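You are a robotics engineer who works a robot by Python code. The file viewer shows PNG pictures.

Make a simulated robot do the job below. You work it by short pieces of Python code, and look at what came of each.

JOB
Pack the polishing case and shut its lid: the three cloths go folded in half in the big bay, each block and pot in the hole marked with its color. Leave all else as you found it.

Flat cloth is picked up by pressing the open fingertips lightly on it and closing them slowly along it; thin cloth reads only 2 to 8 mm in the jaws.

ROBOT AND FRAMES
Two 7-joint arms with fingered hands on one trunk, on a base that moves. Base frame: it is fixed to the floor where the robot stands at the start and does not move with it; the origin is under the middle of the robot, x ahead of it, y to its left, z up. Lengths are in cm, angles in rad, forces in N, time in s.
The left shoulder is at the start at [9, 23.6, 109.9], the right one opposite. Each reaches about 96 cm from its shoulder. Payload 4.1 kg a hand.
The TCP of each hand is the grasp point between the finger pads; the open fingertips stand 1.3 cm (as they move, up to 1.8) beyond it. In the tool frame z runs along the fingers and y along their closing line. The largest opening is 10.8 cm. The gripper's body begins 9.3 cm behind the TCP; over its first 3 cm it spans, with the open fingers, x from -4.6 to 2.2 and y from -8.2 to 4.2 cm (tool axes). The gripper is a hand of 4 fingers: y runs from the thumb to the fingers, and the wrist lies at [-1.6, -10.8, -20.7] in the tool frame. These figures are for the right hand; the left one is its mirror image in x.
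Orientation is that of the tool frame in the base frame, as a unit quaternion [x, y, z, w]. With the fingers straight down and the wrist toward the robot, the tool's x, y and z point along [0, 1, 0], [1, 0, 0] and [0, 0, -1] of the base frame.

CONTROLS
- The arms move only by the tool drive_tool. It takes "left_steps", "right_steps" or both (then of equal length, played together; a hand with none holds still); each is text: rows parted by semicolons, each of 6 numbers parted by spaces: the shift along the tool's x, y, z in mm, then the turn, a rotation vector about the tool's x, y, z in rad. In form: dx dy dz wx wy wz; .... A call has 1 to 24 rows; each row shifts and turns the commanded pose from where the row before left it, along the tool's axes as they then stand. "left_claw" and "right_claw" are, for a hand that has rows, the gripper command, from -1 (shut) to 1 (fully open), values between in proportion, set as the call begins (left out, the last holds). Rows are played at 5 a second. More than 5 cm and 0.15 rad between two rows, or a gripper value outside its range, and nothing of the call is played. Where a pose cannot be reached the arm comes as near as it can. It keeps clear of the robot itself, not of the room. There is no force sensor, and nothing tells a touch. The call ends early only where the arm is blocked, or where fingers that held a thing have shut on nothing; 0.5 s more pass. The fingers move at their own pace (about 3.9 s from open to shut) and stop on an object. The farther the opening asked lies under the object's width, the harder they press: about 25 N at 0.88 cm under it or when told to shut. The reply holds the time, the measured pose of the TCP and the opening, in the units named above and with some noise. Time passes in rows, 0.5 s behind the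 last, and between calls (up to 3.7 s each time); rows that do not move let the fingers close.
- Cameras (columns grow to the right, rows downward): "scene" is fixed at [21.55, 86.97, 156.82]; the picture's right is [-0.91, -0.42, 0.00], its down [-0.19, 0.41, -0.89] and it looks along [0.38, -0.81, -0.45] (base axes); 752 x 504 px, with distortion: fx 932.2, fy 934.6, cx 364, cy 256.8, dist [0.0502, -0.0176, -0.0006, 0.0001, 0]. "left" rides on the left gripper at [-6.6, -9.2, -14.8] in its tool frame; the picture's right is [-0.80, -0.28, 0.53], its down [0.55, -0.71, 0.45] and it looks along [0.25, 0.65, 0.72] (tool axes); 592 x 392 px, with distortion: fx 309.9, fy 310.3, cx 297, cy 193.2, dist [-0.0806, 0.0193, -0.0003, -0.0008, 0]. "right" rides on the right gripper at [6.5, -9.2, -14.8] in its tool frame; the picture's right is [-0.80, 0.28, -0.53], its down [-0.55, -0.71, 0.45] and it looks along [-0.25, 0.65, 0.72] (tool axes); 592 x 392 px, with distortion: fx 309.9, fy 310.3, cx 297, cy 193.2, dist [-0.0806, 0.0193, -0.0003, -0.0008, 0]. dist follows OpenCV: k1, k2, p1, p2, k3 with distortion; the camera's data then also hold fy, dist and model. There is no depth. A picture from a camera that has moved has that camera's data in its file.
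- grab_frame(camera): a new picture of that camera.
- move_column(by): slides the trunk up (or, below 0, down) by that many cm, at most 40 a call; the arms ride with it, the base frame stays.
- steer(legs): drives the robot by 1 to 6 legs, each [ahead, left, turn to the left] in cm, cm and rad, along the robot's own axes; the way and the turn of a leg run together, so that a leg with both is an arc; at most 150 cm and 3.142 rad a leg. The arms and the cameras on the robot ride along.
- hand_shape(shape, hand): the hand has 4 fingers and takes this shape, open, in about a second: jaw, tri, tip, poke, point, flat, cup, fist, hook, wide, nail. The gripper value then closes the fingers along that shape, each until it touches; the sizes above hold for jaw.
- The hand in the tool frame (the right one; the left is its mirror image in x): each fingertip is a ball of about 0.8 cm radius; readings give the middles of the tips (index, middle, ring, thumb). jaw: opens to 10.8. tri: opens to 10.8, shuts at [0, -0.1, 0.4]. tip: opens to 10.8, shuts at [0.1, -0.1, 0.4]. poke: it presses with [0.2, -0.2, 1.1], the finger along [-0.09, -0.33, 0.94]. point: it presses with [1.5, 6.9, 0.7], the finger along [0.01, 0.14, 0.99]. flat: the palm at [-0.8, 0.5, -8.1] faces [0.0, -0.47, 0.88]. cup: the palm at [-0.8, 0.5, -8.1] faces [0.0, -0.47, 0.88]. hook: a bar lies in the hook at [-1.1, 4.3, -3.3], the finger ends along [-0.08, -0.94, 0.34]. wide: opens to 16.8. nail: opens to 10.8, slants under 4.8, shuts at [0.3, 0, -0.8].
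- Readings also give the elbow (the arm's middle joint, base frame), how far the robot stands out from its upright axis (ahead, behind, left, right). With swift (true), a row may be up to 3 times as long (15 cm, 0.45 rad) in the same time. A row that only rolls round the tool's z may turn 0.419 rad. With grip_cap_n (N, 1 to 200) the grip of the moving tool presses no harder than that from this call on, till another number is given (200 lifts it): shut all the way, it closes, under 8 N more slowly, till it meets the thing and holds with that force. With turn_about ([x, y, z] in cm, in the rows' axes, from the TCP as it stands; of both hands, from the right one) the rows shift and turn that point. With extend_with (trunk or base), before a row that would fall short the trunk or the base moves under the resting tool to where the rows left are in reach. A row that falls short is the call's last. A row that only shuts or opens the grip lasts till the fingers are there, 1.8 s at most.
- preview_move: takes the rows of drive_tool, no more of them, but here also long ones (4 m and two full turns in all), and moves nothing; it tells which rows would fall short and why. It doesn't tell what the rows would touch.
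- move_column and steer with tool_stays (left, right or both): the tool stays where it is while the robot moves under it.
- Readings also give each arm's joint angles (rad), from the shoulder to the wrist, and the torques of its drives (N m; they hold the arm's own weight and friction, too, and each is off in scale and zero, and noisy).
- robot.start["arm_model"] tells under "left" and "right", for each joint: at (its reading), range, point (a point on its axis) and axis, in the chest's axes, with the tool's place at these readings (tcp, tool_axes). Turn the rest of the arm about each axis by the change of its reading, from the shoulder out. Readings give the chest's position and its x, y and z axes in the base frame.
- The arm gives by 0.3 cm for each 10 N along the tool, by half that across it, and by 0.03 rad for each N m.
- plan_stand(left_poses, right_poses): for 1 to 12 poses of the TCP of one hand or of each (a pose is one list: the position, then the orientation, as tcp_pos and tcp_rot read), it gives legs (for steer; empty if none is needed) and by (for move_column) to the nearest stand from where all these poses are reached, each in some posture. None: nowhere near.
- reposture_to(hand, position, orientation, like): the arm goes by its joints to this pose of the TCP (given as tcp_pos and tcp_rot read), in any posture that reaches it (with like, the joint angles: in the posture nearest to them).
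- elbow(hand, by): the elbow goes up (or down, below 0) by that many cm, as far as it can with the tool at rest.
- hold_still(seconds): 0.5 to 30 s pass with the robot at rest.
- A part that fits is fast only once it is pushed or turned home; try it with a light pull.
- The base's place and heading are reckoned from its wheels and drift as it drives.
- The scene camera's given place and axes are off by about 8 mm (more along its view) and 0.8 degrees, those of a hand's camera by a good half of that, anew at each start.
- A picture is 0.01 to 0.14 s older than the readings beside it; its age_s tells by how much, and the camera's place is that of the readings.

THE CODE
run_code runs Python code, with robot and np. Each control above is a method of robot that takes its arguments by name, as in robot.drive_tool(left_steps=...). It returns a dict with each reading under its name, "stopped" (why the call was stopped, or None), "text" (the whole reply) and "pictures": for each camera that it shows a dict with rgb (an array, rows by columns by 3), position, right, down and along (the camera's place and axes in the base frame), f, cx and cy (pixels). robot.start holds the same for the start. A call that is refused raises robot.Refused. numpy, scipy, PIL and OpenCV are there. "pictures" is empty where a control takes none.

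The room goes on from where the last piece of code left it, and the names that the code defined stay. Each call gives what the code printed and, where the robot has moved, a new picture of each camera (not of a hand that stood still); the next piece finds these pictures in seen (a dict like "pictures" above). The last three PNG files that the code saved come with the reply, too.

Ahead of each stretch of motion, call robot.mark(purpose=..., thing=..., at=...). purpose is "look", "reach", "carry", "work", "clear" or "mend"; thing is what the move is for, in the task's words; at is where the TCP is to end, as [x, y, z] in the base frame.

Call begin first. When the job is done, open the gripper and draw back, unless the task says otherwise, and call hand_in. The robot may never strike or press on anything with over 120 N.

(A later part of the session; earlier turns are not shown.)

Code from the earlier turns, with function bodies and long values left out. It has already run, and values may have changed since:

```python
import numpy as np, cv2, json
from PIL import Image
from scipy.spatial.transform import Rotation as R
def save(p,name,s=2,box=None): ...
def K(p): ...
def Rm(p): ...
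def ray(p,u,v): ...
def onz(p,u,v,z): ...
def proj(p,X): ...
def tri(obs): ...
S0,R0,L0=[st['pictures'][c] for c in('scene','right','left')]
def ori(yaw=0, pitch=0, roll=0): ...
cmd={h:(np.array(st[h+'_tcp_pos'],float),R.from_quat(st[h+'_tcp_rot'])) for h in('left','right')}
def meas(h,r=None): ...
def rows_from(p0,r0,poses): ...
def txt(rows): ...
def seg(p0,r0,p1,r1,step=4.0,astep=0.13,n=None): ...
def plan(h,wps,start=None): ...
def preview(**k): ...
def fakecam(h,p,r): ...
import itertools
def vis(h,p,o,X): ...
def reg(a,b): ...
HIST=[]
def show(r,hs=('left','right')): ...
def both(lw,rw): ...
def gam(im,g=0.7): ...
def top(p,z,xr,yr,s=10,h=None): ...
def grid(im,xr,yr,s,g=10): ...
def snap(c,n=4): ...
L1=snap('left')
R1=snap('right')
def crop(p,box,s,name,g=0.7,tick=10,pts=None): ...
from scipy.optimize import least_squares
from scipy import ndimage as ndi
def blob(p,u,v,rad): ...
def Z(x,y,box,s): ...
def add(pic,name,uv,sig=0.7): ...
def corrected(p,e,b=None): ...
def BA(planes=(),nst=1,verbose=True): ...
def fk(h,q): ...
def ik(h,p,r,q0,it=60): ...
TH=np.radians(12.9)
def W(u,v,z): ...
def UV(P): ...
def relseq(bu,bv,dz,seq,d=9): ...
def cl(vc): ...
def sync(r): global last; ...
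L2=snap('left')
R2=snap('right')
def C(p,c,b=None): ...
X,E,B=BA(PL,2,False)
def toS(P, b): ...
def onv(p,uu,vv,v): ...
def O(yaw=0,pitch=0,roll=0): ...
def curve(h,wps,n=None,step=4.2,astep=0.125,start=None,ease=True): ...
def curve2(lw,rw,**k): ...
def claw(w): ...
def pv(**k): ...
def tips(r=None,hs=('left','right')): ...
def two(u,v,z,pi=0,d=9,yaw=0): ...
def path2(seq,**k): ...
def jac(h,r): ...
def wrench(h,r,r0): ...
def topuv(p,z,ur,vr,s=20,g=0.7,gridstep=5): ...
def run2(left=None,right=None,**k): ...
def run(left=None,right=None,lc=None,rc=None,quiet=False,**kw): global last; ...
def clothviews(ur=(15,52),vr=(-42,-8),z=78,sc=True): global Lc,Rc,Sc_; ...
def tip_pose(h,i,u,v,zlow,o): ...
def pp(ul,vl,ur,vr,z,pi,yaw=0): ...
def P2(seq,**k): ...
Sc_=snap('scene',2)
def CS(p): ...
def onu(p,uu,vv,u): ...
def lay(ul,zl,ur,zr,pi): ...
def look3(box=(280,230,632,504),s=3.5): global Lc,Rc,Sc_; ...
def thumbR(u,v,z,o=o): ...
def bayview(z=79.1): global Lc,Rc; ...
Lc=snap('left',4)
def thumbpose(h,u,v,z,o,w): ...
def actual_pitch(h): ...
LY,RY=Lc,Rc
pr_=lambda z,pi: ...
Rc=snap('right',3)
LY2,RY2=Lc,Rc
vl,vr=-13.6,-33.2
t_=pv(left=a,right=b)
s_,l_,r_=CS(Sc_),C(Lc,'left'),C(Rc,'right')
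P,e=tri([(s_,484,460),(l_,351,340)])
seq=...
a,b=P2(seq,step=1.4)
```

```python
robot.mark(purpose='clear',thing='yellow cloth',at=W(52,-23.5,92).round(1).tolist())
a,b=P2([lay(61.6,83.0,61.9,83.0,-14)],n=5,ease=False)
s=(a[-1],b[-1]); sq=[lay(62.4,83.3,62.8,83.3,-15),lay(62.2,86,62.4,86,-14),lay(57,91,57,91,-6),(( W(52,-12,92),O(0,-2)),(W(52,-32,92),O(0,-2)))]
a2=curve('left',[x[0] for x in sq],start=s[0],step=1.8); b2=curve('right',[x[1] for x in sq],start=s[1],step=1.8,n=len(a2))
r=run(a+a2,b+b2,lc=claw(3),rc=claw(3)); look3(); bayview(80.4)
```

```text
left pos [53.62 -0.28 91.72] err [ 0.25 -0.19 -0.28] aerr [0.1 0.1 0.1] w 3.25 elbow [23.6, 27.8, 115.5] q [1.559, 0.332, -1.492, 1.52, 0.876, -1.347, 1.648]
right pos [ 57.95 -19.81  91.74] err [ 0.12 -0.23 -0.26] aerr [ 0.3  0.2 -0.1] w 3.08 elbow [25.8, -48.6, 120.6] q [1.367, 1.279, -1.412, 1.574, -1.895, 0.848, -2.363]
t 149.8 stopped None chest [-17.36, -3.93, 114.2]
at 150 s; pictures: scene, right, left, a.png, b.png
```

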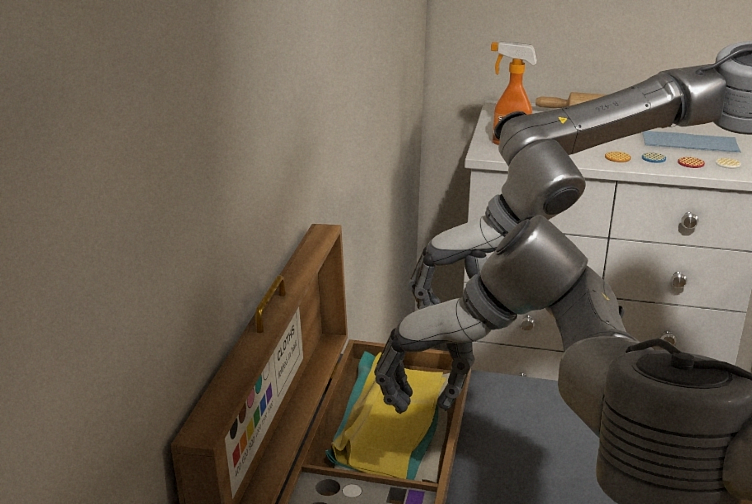

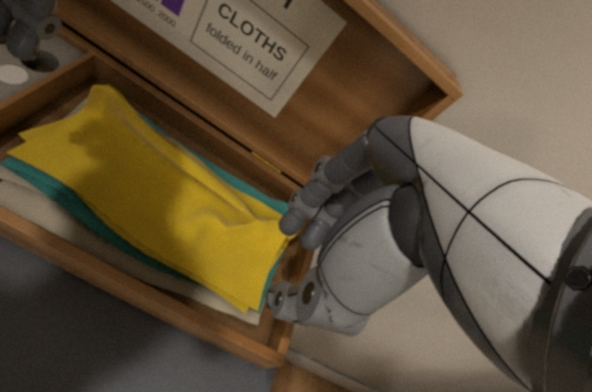

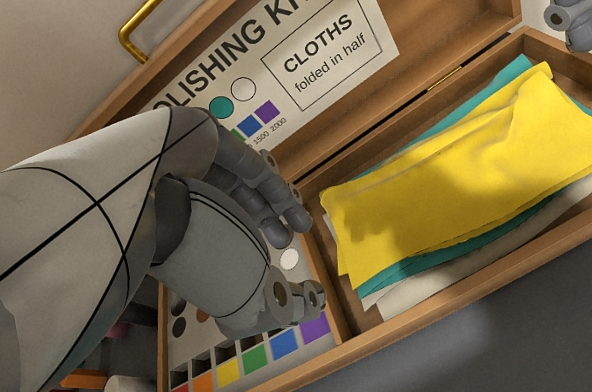

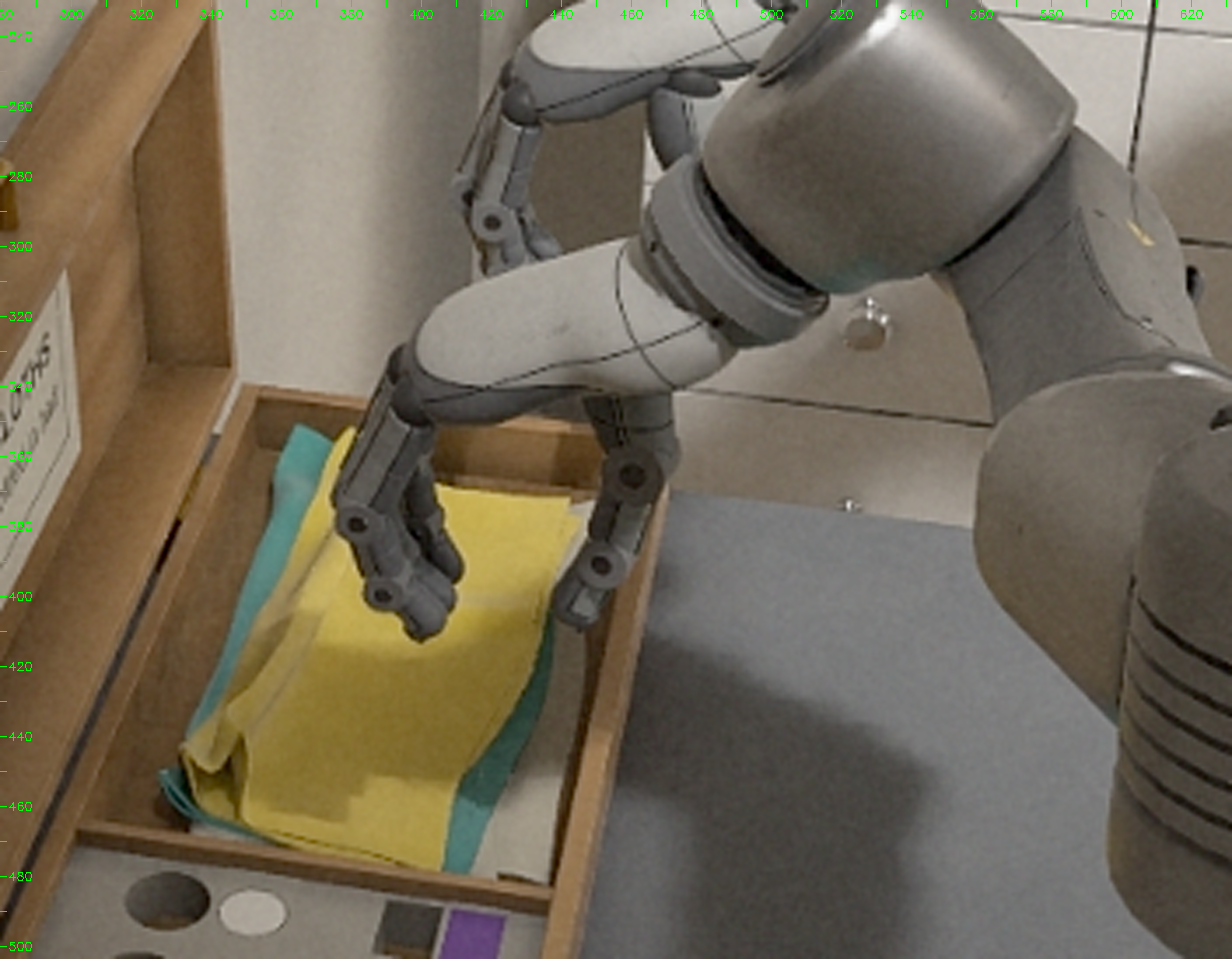

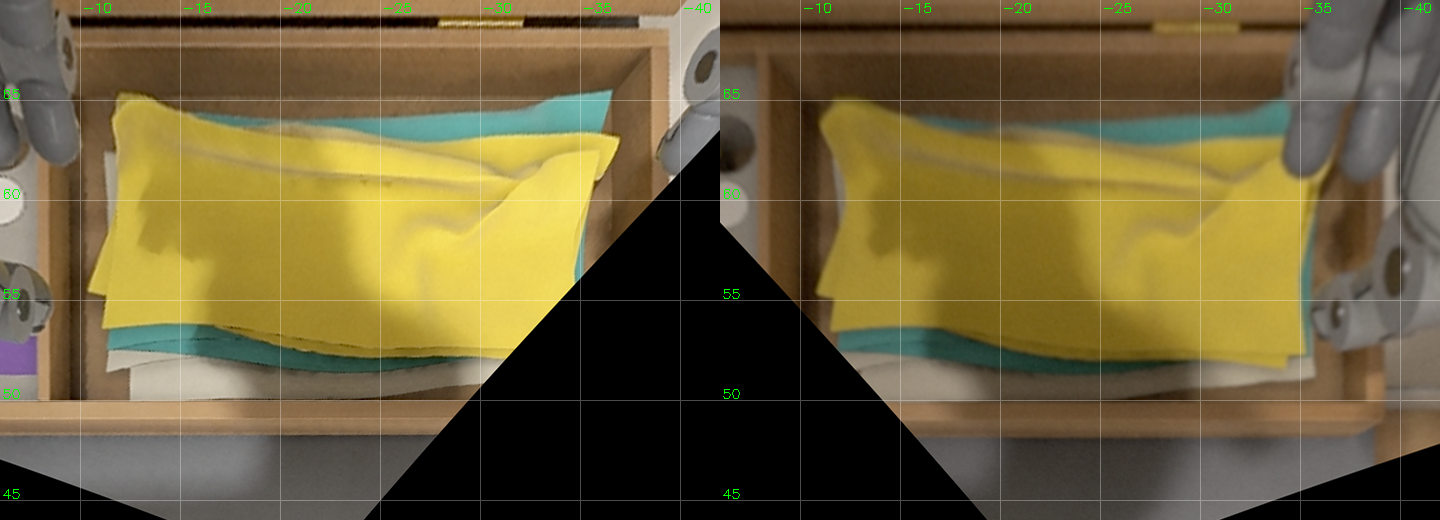

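```python
cmd['left']=(cmd['left'][0]+np.array([0.3,-0.2,-0.22]),cmd['left'][1]); cmd['right']=(cmd['right'][0]+np.array([0.22,-0.25,-0.05]),cmd['right'][1])
LB,RB,SB=Lc,Rc,Sc_
s_=CS(Sc_); print('TCP',UV(meas('left')[0]).round(2),'knuckle',[onv(s_,375,379,v).round(1) for v in(-11.2,-9.4)],'DIP',onv(s_,384,399,-9.4).round(1),'thumbIP',onv(s_,457,391,-12).round(1))
robot.mark(purpose='reach',thing='white pot',at=W(55.5,19.8,82.4).round(1).tolist())
a=curve('left',[(W(55.3,19.8,89),O())],step=4.2)
r=run(a,lc=claw(4.8)); tips(hs=['left'])
LW=snap('left',5); crop(LW,(240,0,592,392),3,'a.png')
```

```text
TCP [ 52.2  -12.24  91.72] knuckle [array([ 58.1, -11.2,  93.5]), array([57.7, -9.4, 94.7])] DIP [56.6 -9.4 92.1] thumbIP [ 48.3 -12.   92.8]
left pos [49.37 31.66 89.05] err [-0.11  0.01  0.05] aerr [ 0.2 -0.1  0. ] w 4.78 elbow [10.5, 50.4, 116.1] q [1.346, 0.991, -1.503, 1.813, 0.846, -1.047, 1.375]
t 152.7 stopped None chest [-17.42, -3.79, 114.4]
left w 4.78 tips [[-0.79, 3.14, 0.41], [0.94, 3.15, 0.38], [2.75, 3.14, 0.08], [0.34, -3.19, 0.24]] low z [87.85 87.88 88.19 88.  ] tau [26.49, 9.34, 12.19, -0.31, -1.82, 0.03, 0.11]
at 153 s; pictures: scene, left, a.png
```

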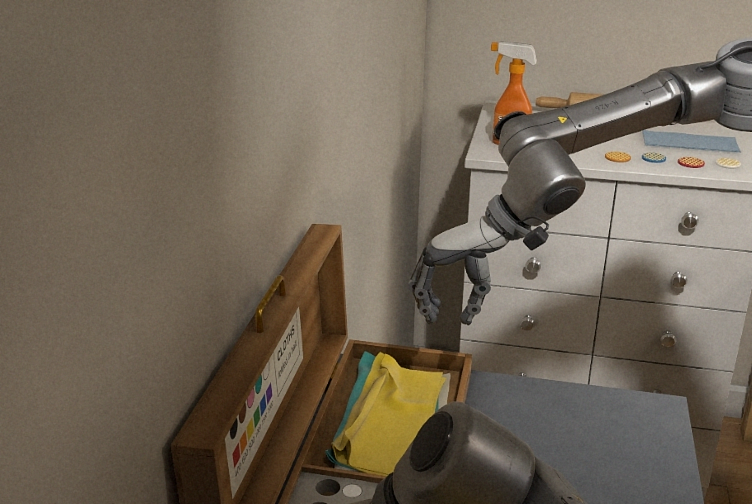

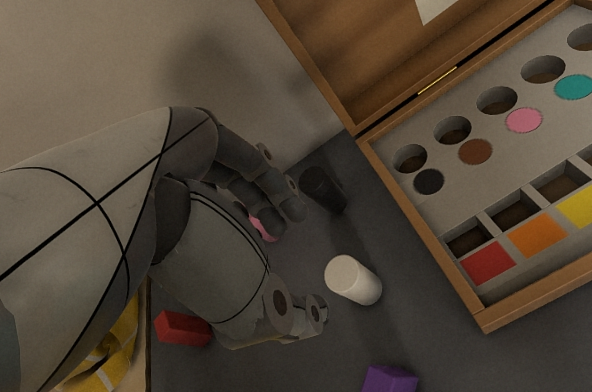

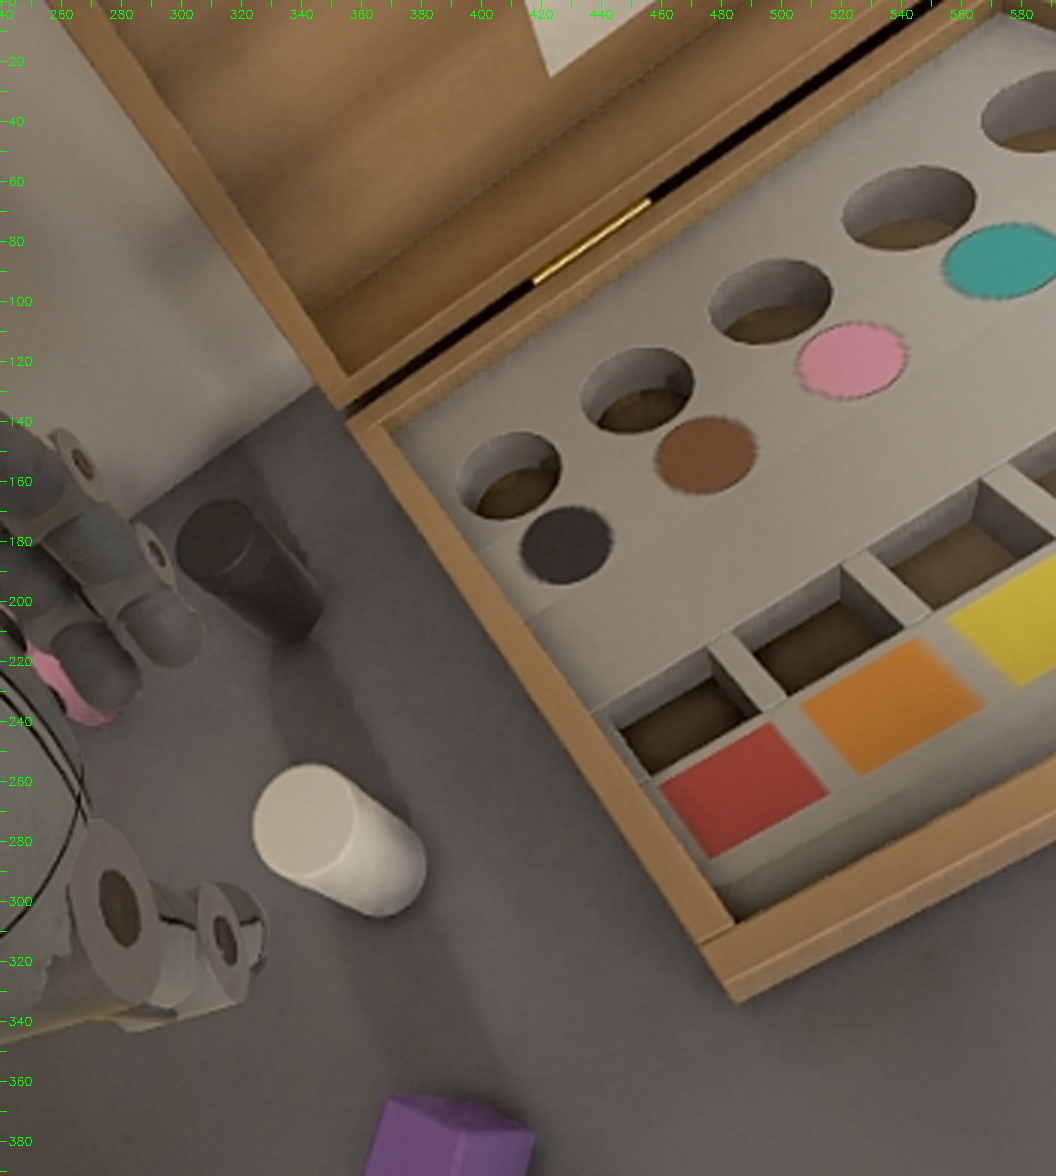

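```python
def mk(poly):
    m=np.ones((392,592),np.uint8); cv2.fillPoly(m,[np.array(poly,np.int32)],0); return m
HM=mk([(0,160),(165,100),(212,100),(302,168),(314,215),(328,240),(326,280),(336,300),(338,345),(300,362),(262,360),(262,392),(0,392)])
HMopen=mk([(0,160),(165,100),(212,100),(302,168),(296,197),(280,210),(278,260),(300,300),(335,335),(350,392),(0,392)])
def fproj(p,P):
    c=(P-np.array(p['position']))@Rm(p).T
    x=c[:,0]/c[:,2];y=c[:,1]/c[:,2];r2=x*x+y*y;k1,k2,p1,p2,k3=p['dist']; f=1+k1*r2+k2*r2*r2
    return np.c_[(x*f+2*p1*x*y+p2*(r2+2*x*x))*p['f']+p['cx'],(y*f+p1*(r2+2*y*y)+2*p2*x*y)*p['fy']+p['cy']]
def WW(A): A=np.asarray(A,float); return W(A[...,0],A[...,1],A[...,2]).T
def prep(p):
    if '_g' not in p:
        lin=(np.asarray(p['rgb'],np.float32)/255.)
        p['_g']=cv2.GaussianBlur(lin,(0,0),0.6)*255
    return p['_g']
def edges(p,cam,P,Tn,rad,mask,thr=3.0):
    uv=fproj(cam,P); t=fproj(cam,P+Tn*0.01)-uv; t/=np.linalg.norm(t,axis=1)[:,None]+1e-12; n=np.c_[-t[:,1],t[:,0]]
    H,Wd=p['rgb'].shape[:2]
    ok=((P-cam['position'])@cam['along']>3)&(uv[:,0]>3)&(uv[:,0]<Wd-4)&(uv[:,1]>3)&(uv[:,1]<H-4)
    c=(P-cam['position'])@Rm(cam).T; ok&=(c[:,0]**2+c[:,1]**2)<2.2*c[:,2]**2
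    if mask is not None: ok[ok]=mask[uv[ok,1].astype(int),uv[ok,0].astype(int)]>0
    uv=np.where(ok[:,None],uv,10); s=np.arange(-rad-1,rad+1.01,0.25); g=prep(p); prof=0
    for k in(-0.7,0,0.7):
        q=(uv+k*t)[:,None,:]+s[None,:,None]*n[:,None,:]
        prof=prof+np.stack([ndi.map_coordinates(g[...,c],[q[...,1],q[...,0]],order=1,mode='nearest') for c in range(3)],-1)/3
    G=np.linalg.norm(prof[:,4:]-prof[:,:-4],axis=2); ss=s[2:-2]
    i=np.argmax((G*np.exp(-(ss/(1.5*rad))**2))[:,1:-1],1)+1; ar=np.arange(len(i))
    a,b,c=G[ar,i-1],G[ar,i],G[ar,i+1]; ok&=(b>=a*0.97)&(b>=c*0.97)&(b>thr)
    w=np.clip(G-0.7*b[:,None],0,None)*(np.abs(ss[None]-ss[i][:,None])<=1.3); off=(w*ss).sum(1)/(w.sum(1)+1e-9)
    return ok,uv+off[:,None]*n,n,b
def circ(u,v,z,r,n=20):
    a=np.arange(n)*2*np.pi/n; return np.c_[u+r*np.cos(a),v+r*np.sin(a),np.full(n,z)],np.c_[-np.sin(a),np.cos(a),0*a]
def line(A,B_,n=4):
    A=np.array(A,float);B_=np.array(B_,float); t=(np.arange(n)+1)/(n+1); d=B_-A
    return A+t[:,None]*d,np.tile(d/np.linalg.norm(d),(n,1))
def rect(u,v,z,a,b,n=4):
    c=[(u-a/2,v-b/2,z),(u+a/2,v-b/2,z),(u+a/2,v+b/2,z),(u-a/2,v+b/2,z)]
    L=[line(c[i],c[(i+1)%4],n) for i in range(4)]; return np.vstack([l[0] for l in L]),np.vstack([l[1] for l in L])
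# u0,v0,yaw,z, hole pitch, hole r, dot du, dot r, block du, block pitch, a,b, square du, a,b, block dv
IN0=np.array([62.75,2.2,0,80.6,4.21,1.5,-3.0,1.3,-8.2,3.52,2.1,2.8,-10.66,2.0,2.8,0.0])
def inframe(t,P):
    c,s=np.cos(t[2]),np.sin(t[2]); P=np.array(P,float); return np.stack([t[0]+c*P[...,0]-s*P[...,1],t[1]+s*P[...,0]+c*P[...,1],P[...,2]],-1)
def insert(t):
    L=[circ(0,(2-i)*t[4],t[3],t[5]) for i in range(5)]+[circ(t[6],(2-i)*t[4],t[3],t[7]) for i in range(5)]
    L+=[rect(t[8],t[15]+(2.5-i)*t[9],t[3],t[10],t[11]) for i in range(6)]+[rect(t[12],t[15]+(2.5-i)*t[9],t[3],t[13],t[14]) for i in range(6)]
    P=np.vstack([l[0] for l in L]);T=np.vstack([l[1] for l in L]); return WW(inframe(t,P)),WW(T)
def rimfree(cam,P,t):
    o=UV(cam['position']); Q=np.array([UV(x) for x in P]); k=(t[3]+0.75-Q[:,2])/(o[2]-Q[:,2]); X_=Q+(o-Q)*k[:,None]
    return (X_[:,0]>49.95)&(X_[:,1]<12.4)&(X_[:,1]>-7.8)
cands=[(i,r['pictures']['left']) for i,r in enumerate(HIST) if 'left' in r.get('pictures',{})]
P,T=insert(IN0); th=[]
for i,p in cands:
    ok=edges(p,C(p,'left'),P,T,3,HM)[0]&rimfree(C(p,'left'),P,IN0)
    if ok.sum()>40: print(i,ok.sum(),UV(p['position']).round(0)); im=gam(p['rgb']).copy(); [cv2.circle(im,(int(u),int(v)),1,(0,255,0),-1) for u,v in fproj(C(p,'left'),P[ok])]; cv2.putText(im,str(i),(10,30),0,1,(255,0,0),2); th.append(im)
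while len(th)%3: th.append(th[0]*0)
Image.fromarray(np.vstack([np.hstack(th[i:i+3]) for i in range(0,len(th),3)])).save('a.png')
```

```text
Traceback (most recent call last):
  File "code67", line 56, in <module>
    Image.fromarray(np.vstack([np.hstack(th[i:i+3]) for i in range(0,len(th),3)])).save('a.png')
                    ~~~~~~~~~^^^^^^^^^^^^^^^^^^^^^^^^^^^^^^^^^^^^^^^^^^^^^^^^^^^^
ValueError: need at least one array to concatenate
at 153 s; pictures: none, as the robot has not moved
```

```python
print([(i,list(r.get('pictures',{}))) for i,r in enumerate(HIST)][-8:])
cands=[(n,globals()[n]) for n in('L0','L1','L3','L4','L5','LB','LW','LY','LY2')]
th=[]
for i,p in cands:
    cam=C(p,'left',None)
    ok=edges(p,cam,P,T,3,HM)[0]&rimfree(cam,P,IN0)
    print(i,ok.sum(),UV(p['position']).round(0))
```

```text
[(44, []), (45, []), (46, []), (47, []), (48, []), (49, []), (50, []), (51, [])]
L0 214 [ 55.   9. 122.]
L1 241 [ 35.  33. 129.]
L3 3 [ 23. -22.  97.]
L4 9 [ 23. -22.  94.]
L5 7 [ 24. -22.  94.]
LB 1 [ 43. -19. 106.]
LW 220 [ 46.  13. 104.]
LY 0 [23. 36. 94.]
LY2 0 [23. 36. 98.]
at 153 s; pictures: none, as the robot has not moved
```

```python
POTS=['white','teal','pink','brown','black']; BLKS=['purple','blue','green','yellow','orange','red']
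def cyl(u,v,z0,z1,r,camuv,n=16):
    d=np.array([camuv[0]-u,camuv[1]-v]); D=np.linalg.norm(d); a0=np.arctan2(d[1],d[0]); da=np.arccos(min(1,r/D))
    L=[circ(u,v,z1,r,n)]
    for s in(-1,1):
        x,y=u+r*np.cos(a0+s*da),v+r*np.sin(a0+s*da); L.append(line((x,y,z0),(x,y,z1),7))
    a=a0+np.linspace(-1,1,7)*da*0.85; L.append((np.c_[u+r*np.cos(a),v+r*np.sin(a),np.full(7,z0)],np.c_[-np.sin(a),np.cos(a),0*a]))
    return np.vstack([l[0] for l in L]),np.vstack([l[1] for l in L])
def boxm(u,v,yaw,z0,z1,a,b,camuv=None):
    c,s=np.cos(yaw),np.sin(yaw); K_=[np.array([u+c*x*a/2-s*y*b/2,v+s*x*a/2+c*y*b/2]) for x,y in((1,-1),(1,1),(-1,1),(-1,-1))]
    N=[np.array([c,s]),np.array([-s,c]),np.array([-c,-s]),np.array([s,-c])]
    fr=[camuv is None or (camuv[:2]-K_[i])@N[i]>0 for i in range(4)]
    L=[];V=[]
    for i in range(4):
        j=(i+1)%4
        L.append(line((*K_[i],z1),(*K_[j],z1),4)); V+=[1.0 if not fr[i] else 0.5]*4
        L.append(line((*K_[i],z0),(*K_[j],z0),4)); V+=[1.0*fr[i]]*4
        L.append(line((*K_[i],z0),(*K_[i],z1),7)); V+=[1.0 if fr[i]!=fr[i-1] else (0.3 if fr[i] else 0)]*7
    return np.vstack([l[0] for l in L]),np.vstack([l[1] for l in L]),np.array(V)
def toW(P,T): return WW(P),WW(T)
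VIEWS={'L0':(L0,'left',0,HMopen),'L1':(L1,'left',0,HMopen),'L2':(L2,'left',1,HMopen),'LY':(LY,'left',1,HM),'LY2':(LY2,'left',1,HM),'LW':(LW,'left',1,HM),
       'RY':(RY,'right',1,HM[:,::-1]),'RY2':(RY2,'right',1,HM[:,::-1]),'R1':(R1,'right',0,HMopen[:,::-1]),'R2':(R2,'right',1,HMopen[:,::-1])}
PAR=dict(left=E['left'].copy(),right=E['right'].copy(),base=-B[0].copy(),ins=IN0.copy(),dim=np.array([77.85,1.25,5.3,1.7,2.4,5.3]))
def vcam(n,Q):
    p,c,s,m=VIEWS[n]; return corrected(p,Q[c],Q['base'] if s==0 else None)
c2=vcam('L2',PAR)
for n,xy in dict(white=(601,56),pink=(335,81),brown=(497,382),teal=(186,298)).items(): PAR[n]=UV(onz(c2,*Z(*xy,(190,0),5),83.1))[:2]
PAR['black']=np.array([65.0,18.8])
for n,xy in dict(purple=(717,141),blue=(303,582),green=(223,174),yellow=(368,462),orange=(350,211),red=(245,360)).items():
    uv=UV(onz(c2,*Z(*xy,(190,0),5),83.1))[:2]; best=[]
    for yaw in np.radians(np.arange(-90,90,6)):
      for du,dv in itertools.product((-.2,0,.2),repeat=2):
        sc=0
        for vn in('L1','L2','LY2'):
            cam=vcam(vn,PAR); P,T,V=boxm(uv[0]+du,uv[1]+dv,yaw,77.85,83.15,1.7,2.4,UV(cam['position'])); P,T=toW(P,T)
            ok,tg,nn,g=edges(VIEWS[vn][0],cam,P,T,1.5,VIEWS[vn][3]); d=((tg-fproj(cam,P))*nn).sum(1)
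            sc+=(ok*V*np.minimum(g,15)*np.exp(-d**2)).sum()/V.sum()
        best.append((sc,du,dv,yaw))
    sc,du,dv,yaw=max(best); PAR[n]=np.array([uv[0]+du,uv[1]+dv,yaw]); print(n,PAR[n][:2].round(2),np.degrees(yaw).round(),round(sc,1))
print({n:PAR[n].round(2) for n in POTS})
```

```text
purple [47.97 20.51] 42.0 16.9
blue [49.9  44.22] 84.0 11.8
green [68.42 32.85] -84.0 13.7
yellow [51.19 38.58] -36.0 29.7
orange [60.76 30.86] -42.0 25.5
red [60.14 38.63] -66.0 15.2
{'white': array([55.39, 19.81]), 'teal': array([65.24, 38.2 ]), 'pink': array([66.31, 26.66]), 'brown': array([48.91, 32.85]), 'black': array([65. , 18.8])}
at 153 s; pictures: none, as the robot has not moved
```

```python
GONE=set(); VGONE={}
def model(name,Q,camuv):
    D=Q['dim']
    if name=='ins': P,T=insert(Q['ins']); return P,T,np.ones(len(P))
    if name in POTS: P,T=toW(*cyl(*Q[name],D[0],D[0]+D[2],D[1],camuv)); return P,T,np.ones(len(P))
    P,T,V=boxm(*Q[name],D[0],D[0]+D[5],D[3],D[4],camuv); return (*toW(P,T),V)
def occl(cam,P,Q,me,present):
    o=UV(cam['position']); X_=np.array([UV(x) for x in P]); free=np.ones(len(P),bool); zt=Q['dim'][0]+Q['dim'][2]+0.15
    for n in present:
        if n==me: continue
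        for k in np.linspace(0,1,12):
            z=X_[:,2]+k*(zt-X_[:,2]); Y=X_+(o-X_)*((z-X_[:,2])/(o[2]-X_[:,2]))[:,None]
            free&=np.linalg.norm(Y[:,:2]-Q[n][:2],axis=1)>1.65
    return free
INSV={'L0','L1','LW','R1','R2'}
PRI=dict(left=(np.zeros(6),np.array([.3]*3+[.005]*3)),right=(np.zeros(6),np.array([.3]*3+[.005]*3)),base=(np.zeros(3),np.array([.5,.5,.01])))
def fit(keys,views,rad,things,extra=None,verbose=True):
    obs=[]
    for vn in views:
        p,c,s,m=VIEWS[vn]; cam=vcam(vn,PAR); cu=UV(cam['position']); present=[n for n in POTS+BLKS if n not in VGONE.get(vn,())]
        for n in things:
            if n=='ins' and vn not in INSV: continue
            if n!='ins' and n not in present: continue
            P,T,V=model(n,PAR,cu); ok,tg,nn,g=edges(p,cam,P,T,rad,m); ok&=V>0
            if ok.sum()<6: continue
            ok&=rimfree(cam,P,PAR['ins']) if n=='ins' else occl(cam,P,PAR,n,present)
            if n=='ins' and vn in VOCC: ok&=VOCC[vn](cam,P)
            if ok.sum()<6: continue
            w=V*np.clip(g/12,0.2,1)*(0.35 if c=='right' else 1)*(0.5 if n=='ins' else 1)/0.5
            obs.append((vn,n,cu,ok,tg[ok],nn[ok],w[ok]))
    sz=[len(PAR[k]) for k in keys]; x0=np.concatenate([PAR[k] for k in keys])
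    def un(x):
        Q=dict(PAR); i=0
        for k,s in zip(keys,sz): Q[k]=x[i:i+s]; i+=s
        return Q
    cache={}
    def parts(Q):
        cams={vn:vcam(vn,Q) for vn in views}; out=[]
        for j,(vn,n,cu,ok,tg,nn,w) in enumerate(obs):
            key=(j,Q[n].tobytes(),Q['dim'].tobytes() if n!='ins' else 0)
            if key not in cache: cache[key]=model(n,Q,cu)[0][ok]
            out.append(((fproj(cams[vn],cache[key])-tg)*nn).sum(1))
        return out
    def f(x):
        Q=un(x); res=[d*o[6] for d,o in zip(parts(Q),obs)]
        for k in keys:
            if k in PRI: res.append((Q[k]-PRI[k][0])/PRI[k][1])
        res.append((x-x0)/3); res.append([(Q['dim'][0]-77.95)/0.08])
        if extra: res.append(extra(Q))
        return np.concatenate(res)
    s=least_squares(f,x0,loss='soft_l1',f_scale=1.0,max_nfev=12,x_scale='jac'); PAR.update({k:np.array(v) for k,v in un(s.x).items()})
    if verbose:
        ds=parts(PAR); print({vn:(round(float(np.median(np.abs(np.concatenate([d for d,o in zip(ds,obs) if o[0]==vn])))),2)) for vn in views if any(o[0]==vn for o in obs)})
    return obs
VOCC={}
import time; t0=time.time()
ALL=['ins']+POTS+BLKS
for rad in(3,2):
    obs=fit(['left','right','base','dim']+ALL,list(VIEWS),rad,ALL); print(time.time()-t0)
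np.set_printoptions(suppress=True,linewidth=160)
for k,v in PAR.items(): print(k,v.round(3), np.degrees(v[2]).round(1) if k in BLKS else '')
def overlay(vn,box,s,name,things=ALL):
    p=VIEWS[vn][0]; cam=vcam(vn,PAR); pts=[]
    for n in things:
        if n in VGONE.get(vn,()): continue
        P,T,V=model(n,PAR,UV(cam['position'])); P=P[(V>0)&((P-cam['position'])@cam['along']>3)]; pts+=list(fproj(cam,P))
    return crop(p,box,s,name,g=0.6,pts=pts)
overlay('L2',(210,0,360,140),8,'a.png'); overlay('LW',(280,0,592,392),3.5,'b.png'); overlay('LY2',(200,0,400,180),6,'c.png')
```

```text
{'L0': 0.16, 'L1': 0.22, 'L2': 0.23, 'LY': 0.27, 'LY2': 0.3, 'LW': 0.17, 'RY': 0.64, 'RY2': 0.5, 'R1': 0.39, 'R2': 0.38}
2.435673952102661
{'L0': 0.14, 'L1': 0.16, 'L2': 0.2, 'LY': 0.22, 'LY2': 0.26, 'LW': 0.18, 'RY': 0.3, 'RY2': 0.4, 'R1': 0.4, 'R2': 0.43}
4.249480724334717
left [-0.137  0.254  0.177  0.    -0.006 -0.   ] 
right [ 0.127 -0.409 -0.722  0.005  0.001 -0.001] 
base [-0.149  0.049  0.003] 
ins [ 62.655   2.214   0.003  80.575   4.206   1.504  -2.984   1.197  -8.424   3.502   2.03    2.838 -10.531   2.183   2.814   0.007] 
dim [77.963  1.376  5.121  1.712  2.502  5.623] 
white [55.541 19.756] 
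pink [66.448 26.545] 
brown [48.989 32.821] 
teal [65.524 38.255] 
black [64.991 18.803] 
purple [47.737 20.539  0.774] 44.3
blue [49.393 44.042  1.394] 79.9
green [67.92  32.876 -1.514] -86.7
yellow [51.006 38.544 -0.676] -38.7
orange [60.521 30.914 -0.699] -40.1
red [59.965 38.646 -1.224] -70.1
at 153 s; pictures: a.png, b.png, c.png
```

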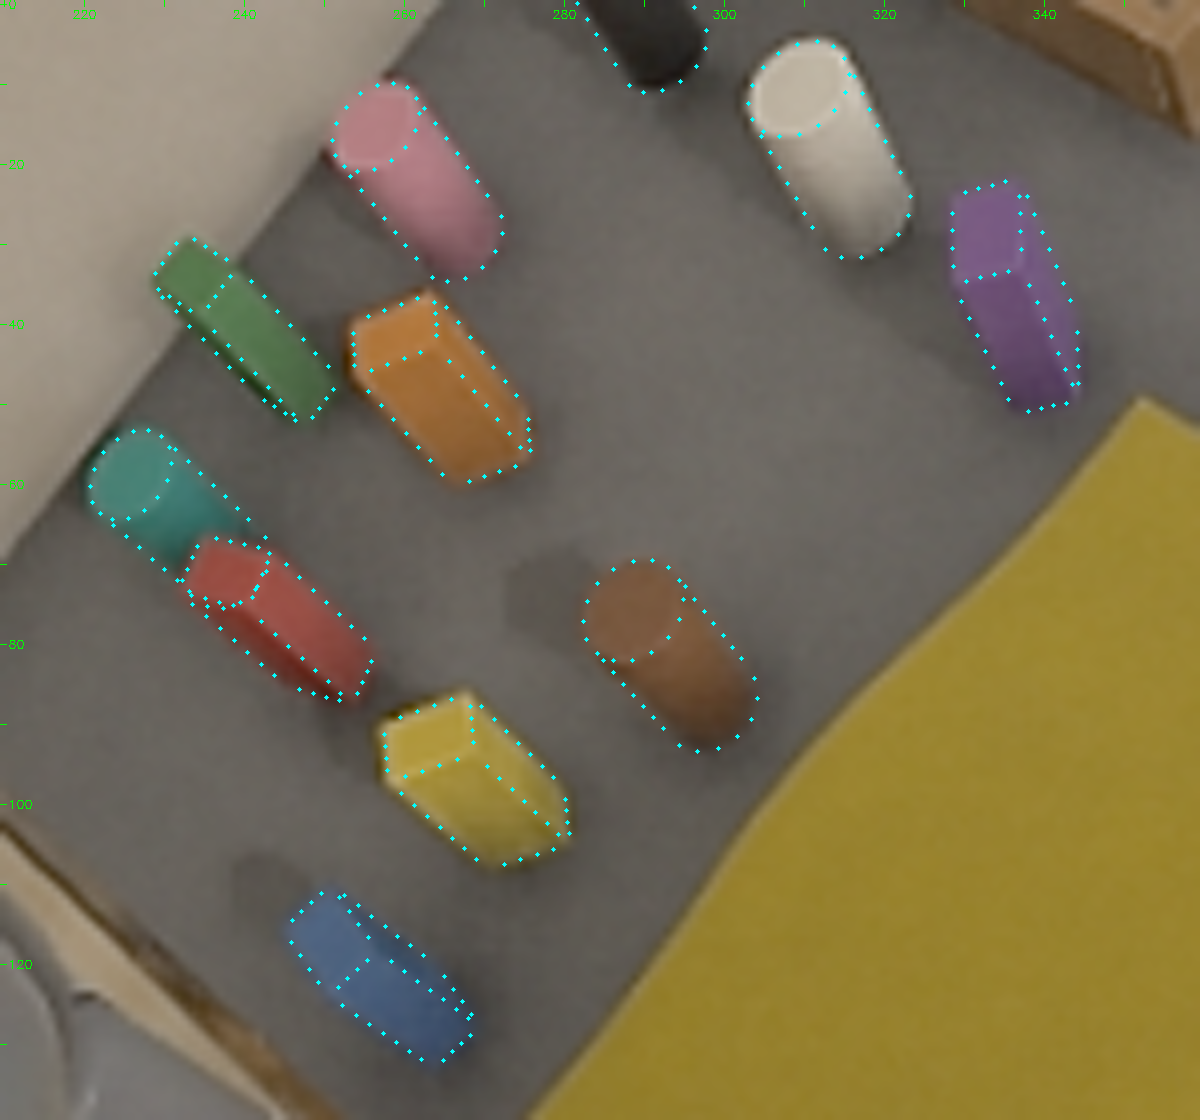

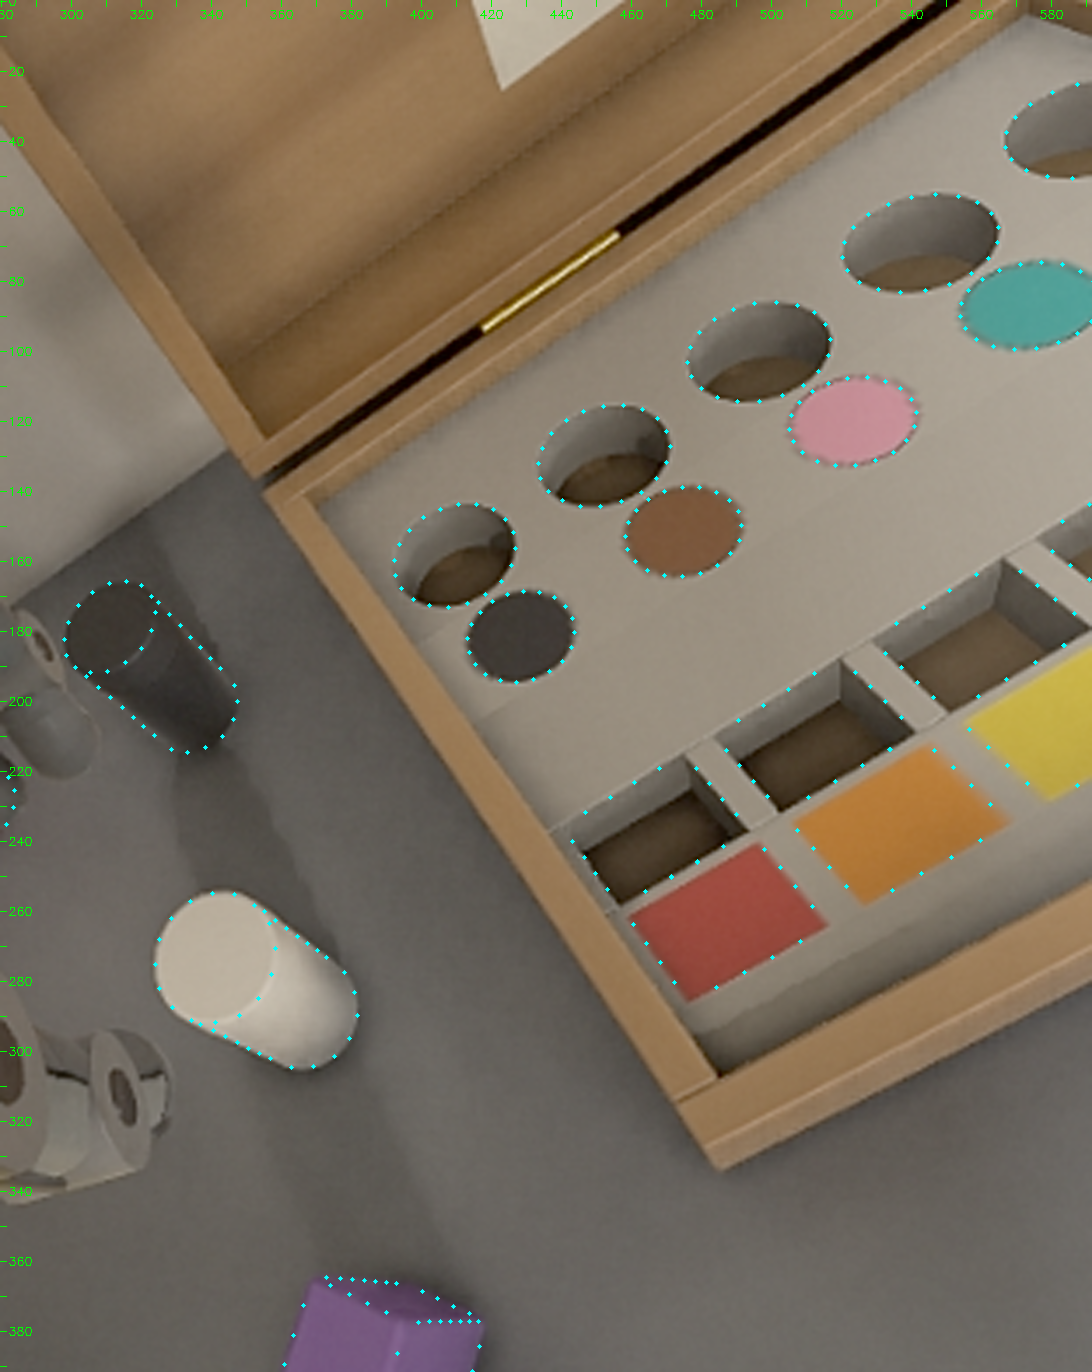

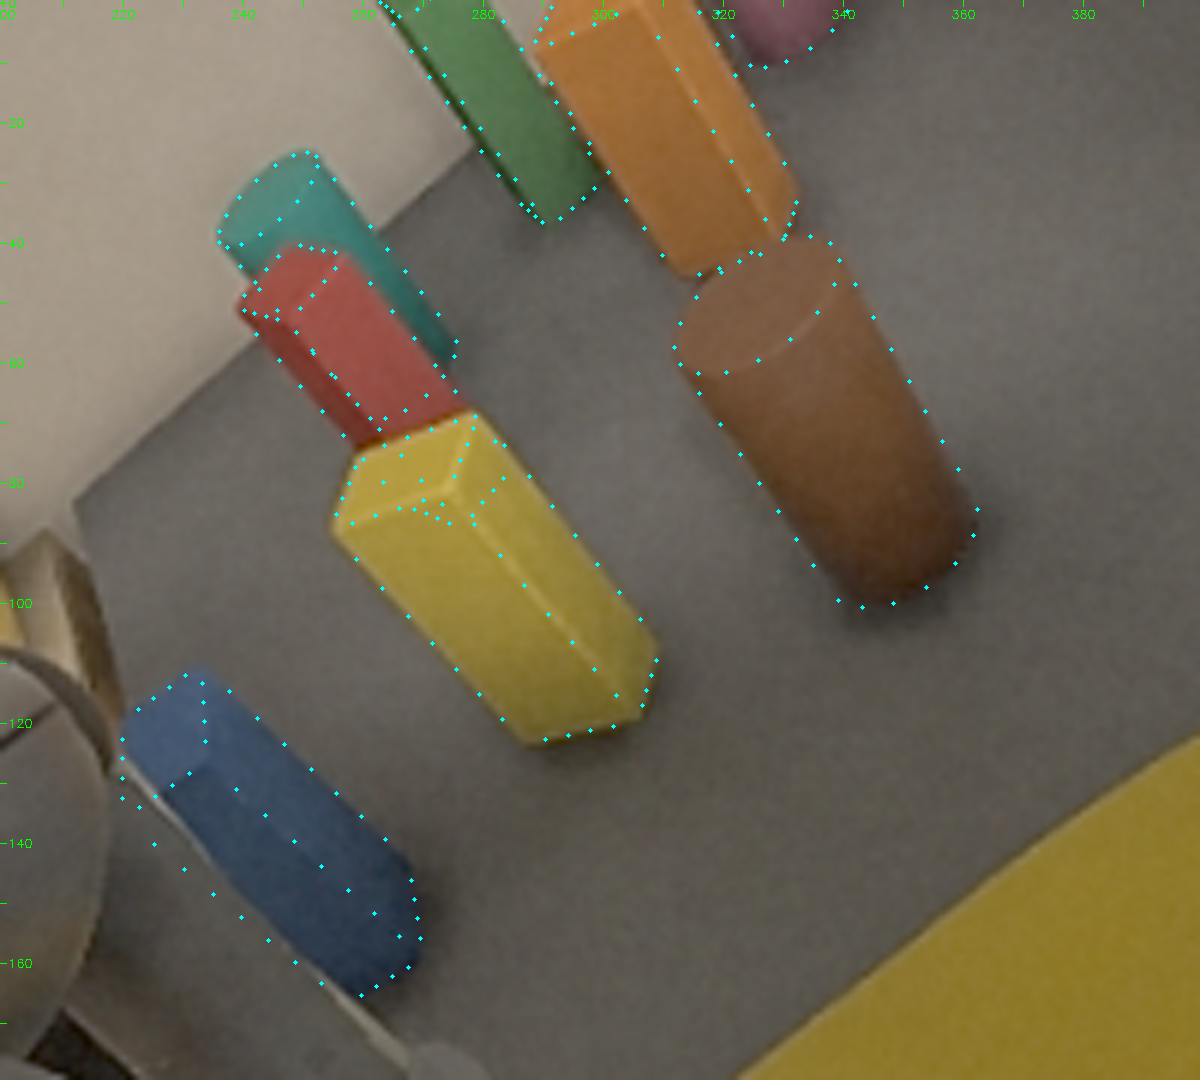

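```python
cam=vcam('LW',PAR); print('wall foot',[UV(onz(cam,*xy,77.96)).round(2) for xy in[(344,129),(284,172)]],'lid left rim',[onv(cam,*xy,13.45).round(1) for xy in[(352,134),(262,12)]])
def lerr(): return meas('left')[0]-cmd['left'][0]
def grasp_pose(n,yaw=0,roll=0,depth=0.9):
    D=PAR['dim']; top=D[0]+(D[2] if n in POTS else D[5]); o=O(yaw,0,roll)
    return W(PAR[n][0],PAR[n][1],top-depth)-o.apply([0.1,0.08 if n in POTS else 0,0]),o
g=grasp_pose('white'); e=lerr(); e[2]=0
a=curve('left',[(g[0]-e+[0,0,3.5],g[1]),(g[0]-e,g[1])],step=2.0)
r=run(a,quiet=True); print('at',UV(meas('left')[0]).round(2),'want',UV(g[0]).round(2))
r=run([a[-1]]*7,lc=-1,grip_cap_n=10); tips(hs=['left'])
LG=snap('left',3); crop(LG,(240,160,420,360),5,'a.png')
```

```text
wall foot [array([73.22, 13.89, 77.96]), array([73.24, 22.84, 77.96])] lid left rim [array([75.2, 13.4, 74.5]), array([ 25.8,  13.4, 110.7])]
at [55.45 19.71 82.21] want [55.46 19.66 82.18]
left pos [49.67 31.59 82.25] err [-0.12  0.06  0.07] aerr [ 0.3 -0.1  0. ] w 2.02 elbow [11.1, 49.5, 111.9] q [1.25, 0.927, -1.538, 1.731, 0.728, -0.981, 1.421]
t 157.0 stopped None chest [-17.42, -3.79, 114.41]
left w 2.02 tips [[-0.82, 1.79, 0.36], [0.89, 1.53, 0.52], [2.83, 1.12, -0.03], [0.15, -2.03, 0.29]] low z [81.09 80.94 81.49 81.16] tau [24.99, 9.1, 10.78, 0.62, -1.41, -0.01, 0.04]
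at 157 s; pictures: scene, left, a.png
```

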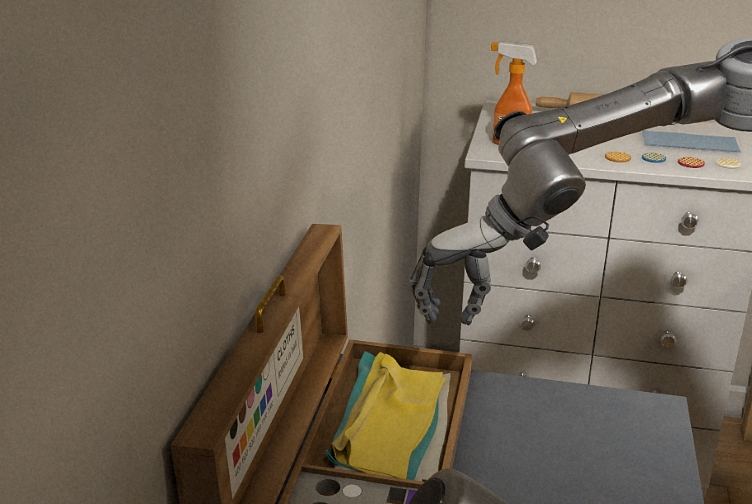

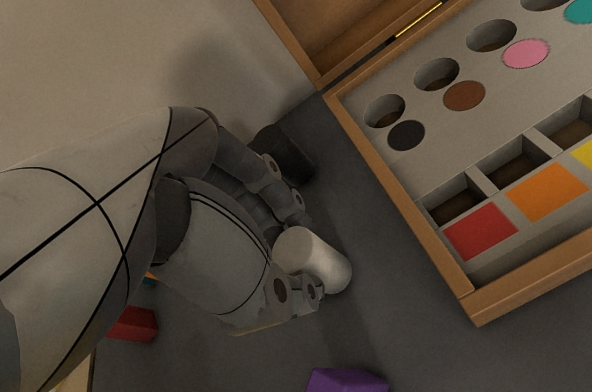

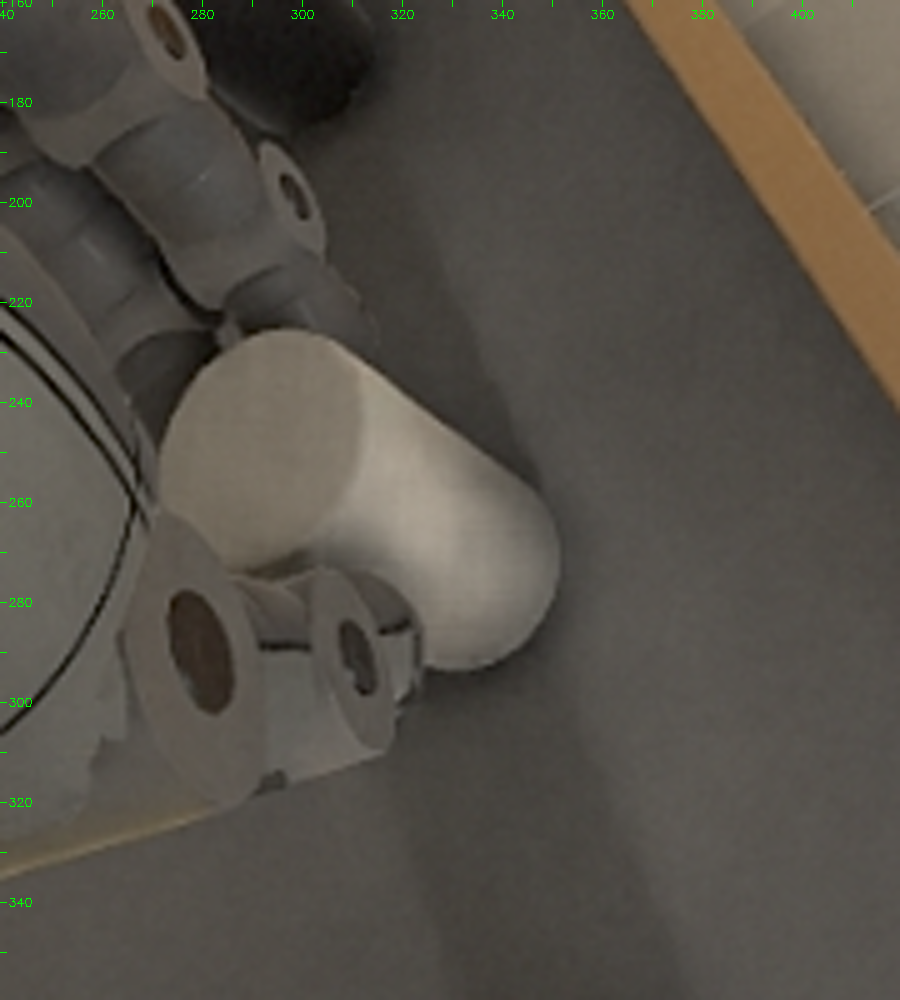

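```python
HMH=mk([(0,160),(165,100),(212,100),(262,140),(262,235),(272,252),(280,260),(289,270),(306,268),(324,275),(329,292),(324,312),(300,326),(240,342),(240,392),(0,392)])
def rigid(n,x,camuv):
    D=PAR['dim']; Rr=R.from_rotvec([x[3],x[4],0])*R.from_euler('z',x[5]); H=D[2] if n in POTS else D[5]
    cl_=Rr.inv().apply(camuv-x[:3])
    if n in POTS: P,T=cyl(0,0,0,H,D[1],cl_,24); V=np.ones(len(P))
    else: P,T,V=boxm(0,0,0,0,H,D[3],D[4],cl_)
    return WW(Rr.apply(P)+x[:3]),WW(Rr.apply(T)),V
RT=R.from_euler('z',TH)
def to_tool(x,p,q):
    Rr=RT*R.from_rotvec([x[3],x[4],0])*R.from_euler('z',x[5]); return q.inv().apply(WW(x[:3])-p),q.inv()*Rr
def from_tool(ih,p,q):
    Rr=RT.inv()*q*ih[1]; z=Rr.apply([0,0,1]); ax=np.cross([0,0,1],z); t=ax/ (np.linalg.norm(ax)+1e-12)*np.arcsin(min(1,np.linalg.norm(ax)))
    yaw=(R.from_rotvec(t).inv()*Rr).as_rotvec()[2]
    return np.r_[UV(p+q.apply(ih[0])),t[:2],yaw]
def held_fit(n,pic,x0,sz=0.04,name='a.png',box=(240,170,440,350),hole=None,mask=None):
    cam=corrected(pic,PAR['left']); cu=UV(cam['position']); x=np.array(x0,float)
    for rad in(5,3,2,1.5):
        P,T,V=rigid(n,x,cu); ok,tg,nn,g=edges(pic,cam,P,T,rad,HMH if mask is None else mask,2.0); ok&=V>0; w=(V*np.clip(g/10,0.2,1)/0.5)[ok]
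        def f(y):
            d=((fproj(cam,rigid(n,y,cu)[0][ok])-tg[ok])*nn[ok]).sum(1)
            return np.r_[d*w,(y-x0)/np.array([.5,.5,sz,.06,.06,.001 if n in POTS else .08])]
        s=least_squares(f,x,loss='soft_l1',f_scale=0.7,x_scale=[.1,.1,.1,.02,.02,.02]); x=s.x
    P,T,V=rigid(n,x,cu); d=((fproj(cam,P[ok])-tg[ok])*nn[ok]).sum(1)
    pts=list(fproj(cam,P[V>0]))
    if hole is not None: pts+=list(fproj(cam,insert(hole)[0]))
    if name: crop(pic,box,5,name,g=0.6,pts=pts)
    print(n,'bottom',x[:3].round(2),'tilt',np.degrees(x[3:5]).round(1),'yaw',np.degrees(x[5]).round(1),'res',np.median(np.abs(d)).round(2),ok.sum())
    return x
def hole_of(n,t=None):
    t=PAR['ins'] if t is None else t
    if n in POTS: return inframe(t,[0,(POTS.index(n)-2)*t[4],t[3]])
    return inframe(t,[t[8],t[15]+(BLKS.index(n)-2.5)*t[9],t[3]])
def stand_x(n): return np.r_[PAR[n][:2],PAR['dim'][0],0,0,PAR[n][2] if n in BLKS else 0]
x=held_fit('white',LG,stand_x('white')); IH=to_tool(x,*meas('left')); print(IH[0].round(2),hole_of('white'))
def pose_for(ih,u,v,z,yaw=0):
    q=RT*R.from_euler('z',yaw)*ih[1].inv(); return W(u,v,z)-q.apply(ih[0]),q
h=hole_of('white'); e=lerr(); e[2]=0
g=pose_for(IH,h[0],h[1],h[2]+1.0); p0,q0=cmd['left']
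a=curve('left',[(p0+[0,0,3.5],q0),(W(56.5,16,88.2),q0),(W(61,0,88.2),g[1]),(g[0]-e,g[1])],step=3.0)
print(len(a),pv(left=a))
robot.mark(purpose='carry',thing='white pot',at=pose_for(IH,h[0],h[1],78.85)[0].round(1).tolist())
r=run(a); tips(hs=['left'])
LH=snap('left',4); x=held_fit('white',LH,from_tool(IH,*meas('left')),hole=PAR['ins'],name='b.png'); print(from_tool(IH,*meas('left')).round(3))
```

```text
white bottom [55.3  19.63 77.97] tilt [-0.  1.] yaw 0.0 res 0.13 27
[-0.09 -0.17  4.28] [62.67872054 -6.19797222 80.57464761]
12 every row is in reach
left pos [62.61  8.01 85.83] err [-0.06  0.03 -0.03] aerr [0.5 0.3 0.2] w 1.92 elbow [23.5, 26.8, 111.8] q [1.477, 0.279, -1.538, 1.098, 0.922, -1.072, 1.367]
t 159.9 stopped None chest [-17.34, -3.92, 114.44]
left w 1.92 tips [[-0.9, 1.81, 0.39], [0.97, 1.47, 0.41], [2.83, 1.12, -0.03], [0.15, -2.03, 0.29]] low z [84.66 84.66 85.12 84.71] tau [29.92, 8.06, 8.98, -1.23, -1.86, 0.15, 0.09]
white bottom [62.74 -6.25 81.53] tilt [-0.2  0.1] yaw 0.2 res 0.19 29
[62.713 -6.196 81.547  0.01   0.003  0.003]
at 160 s; pictures: scene, left, a.png, b.png
```

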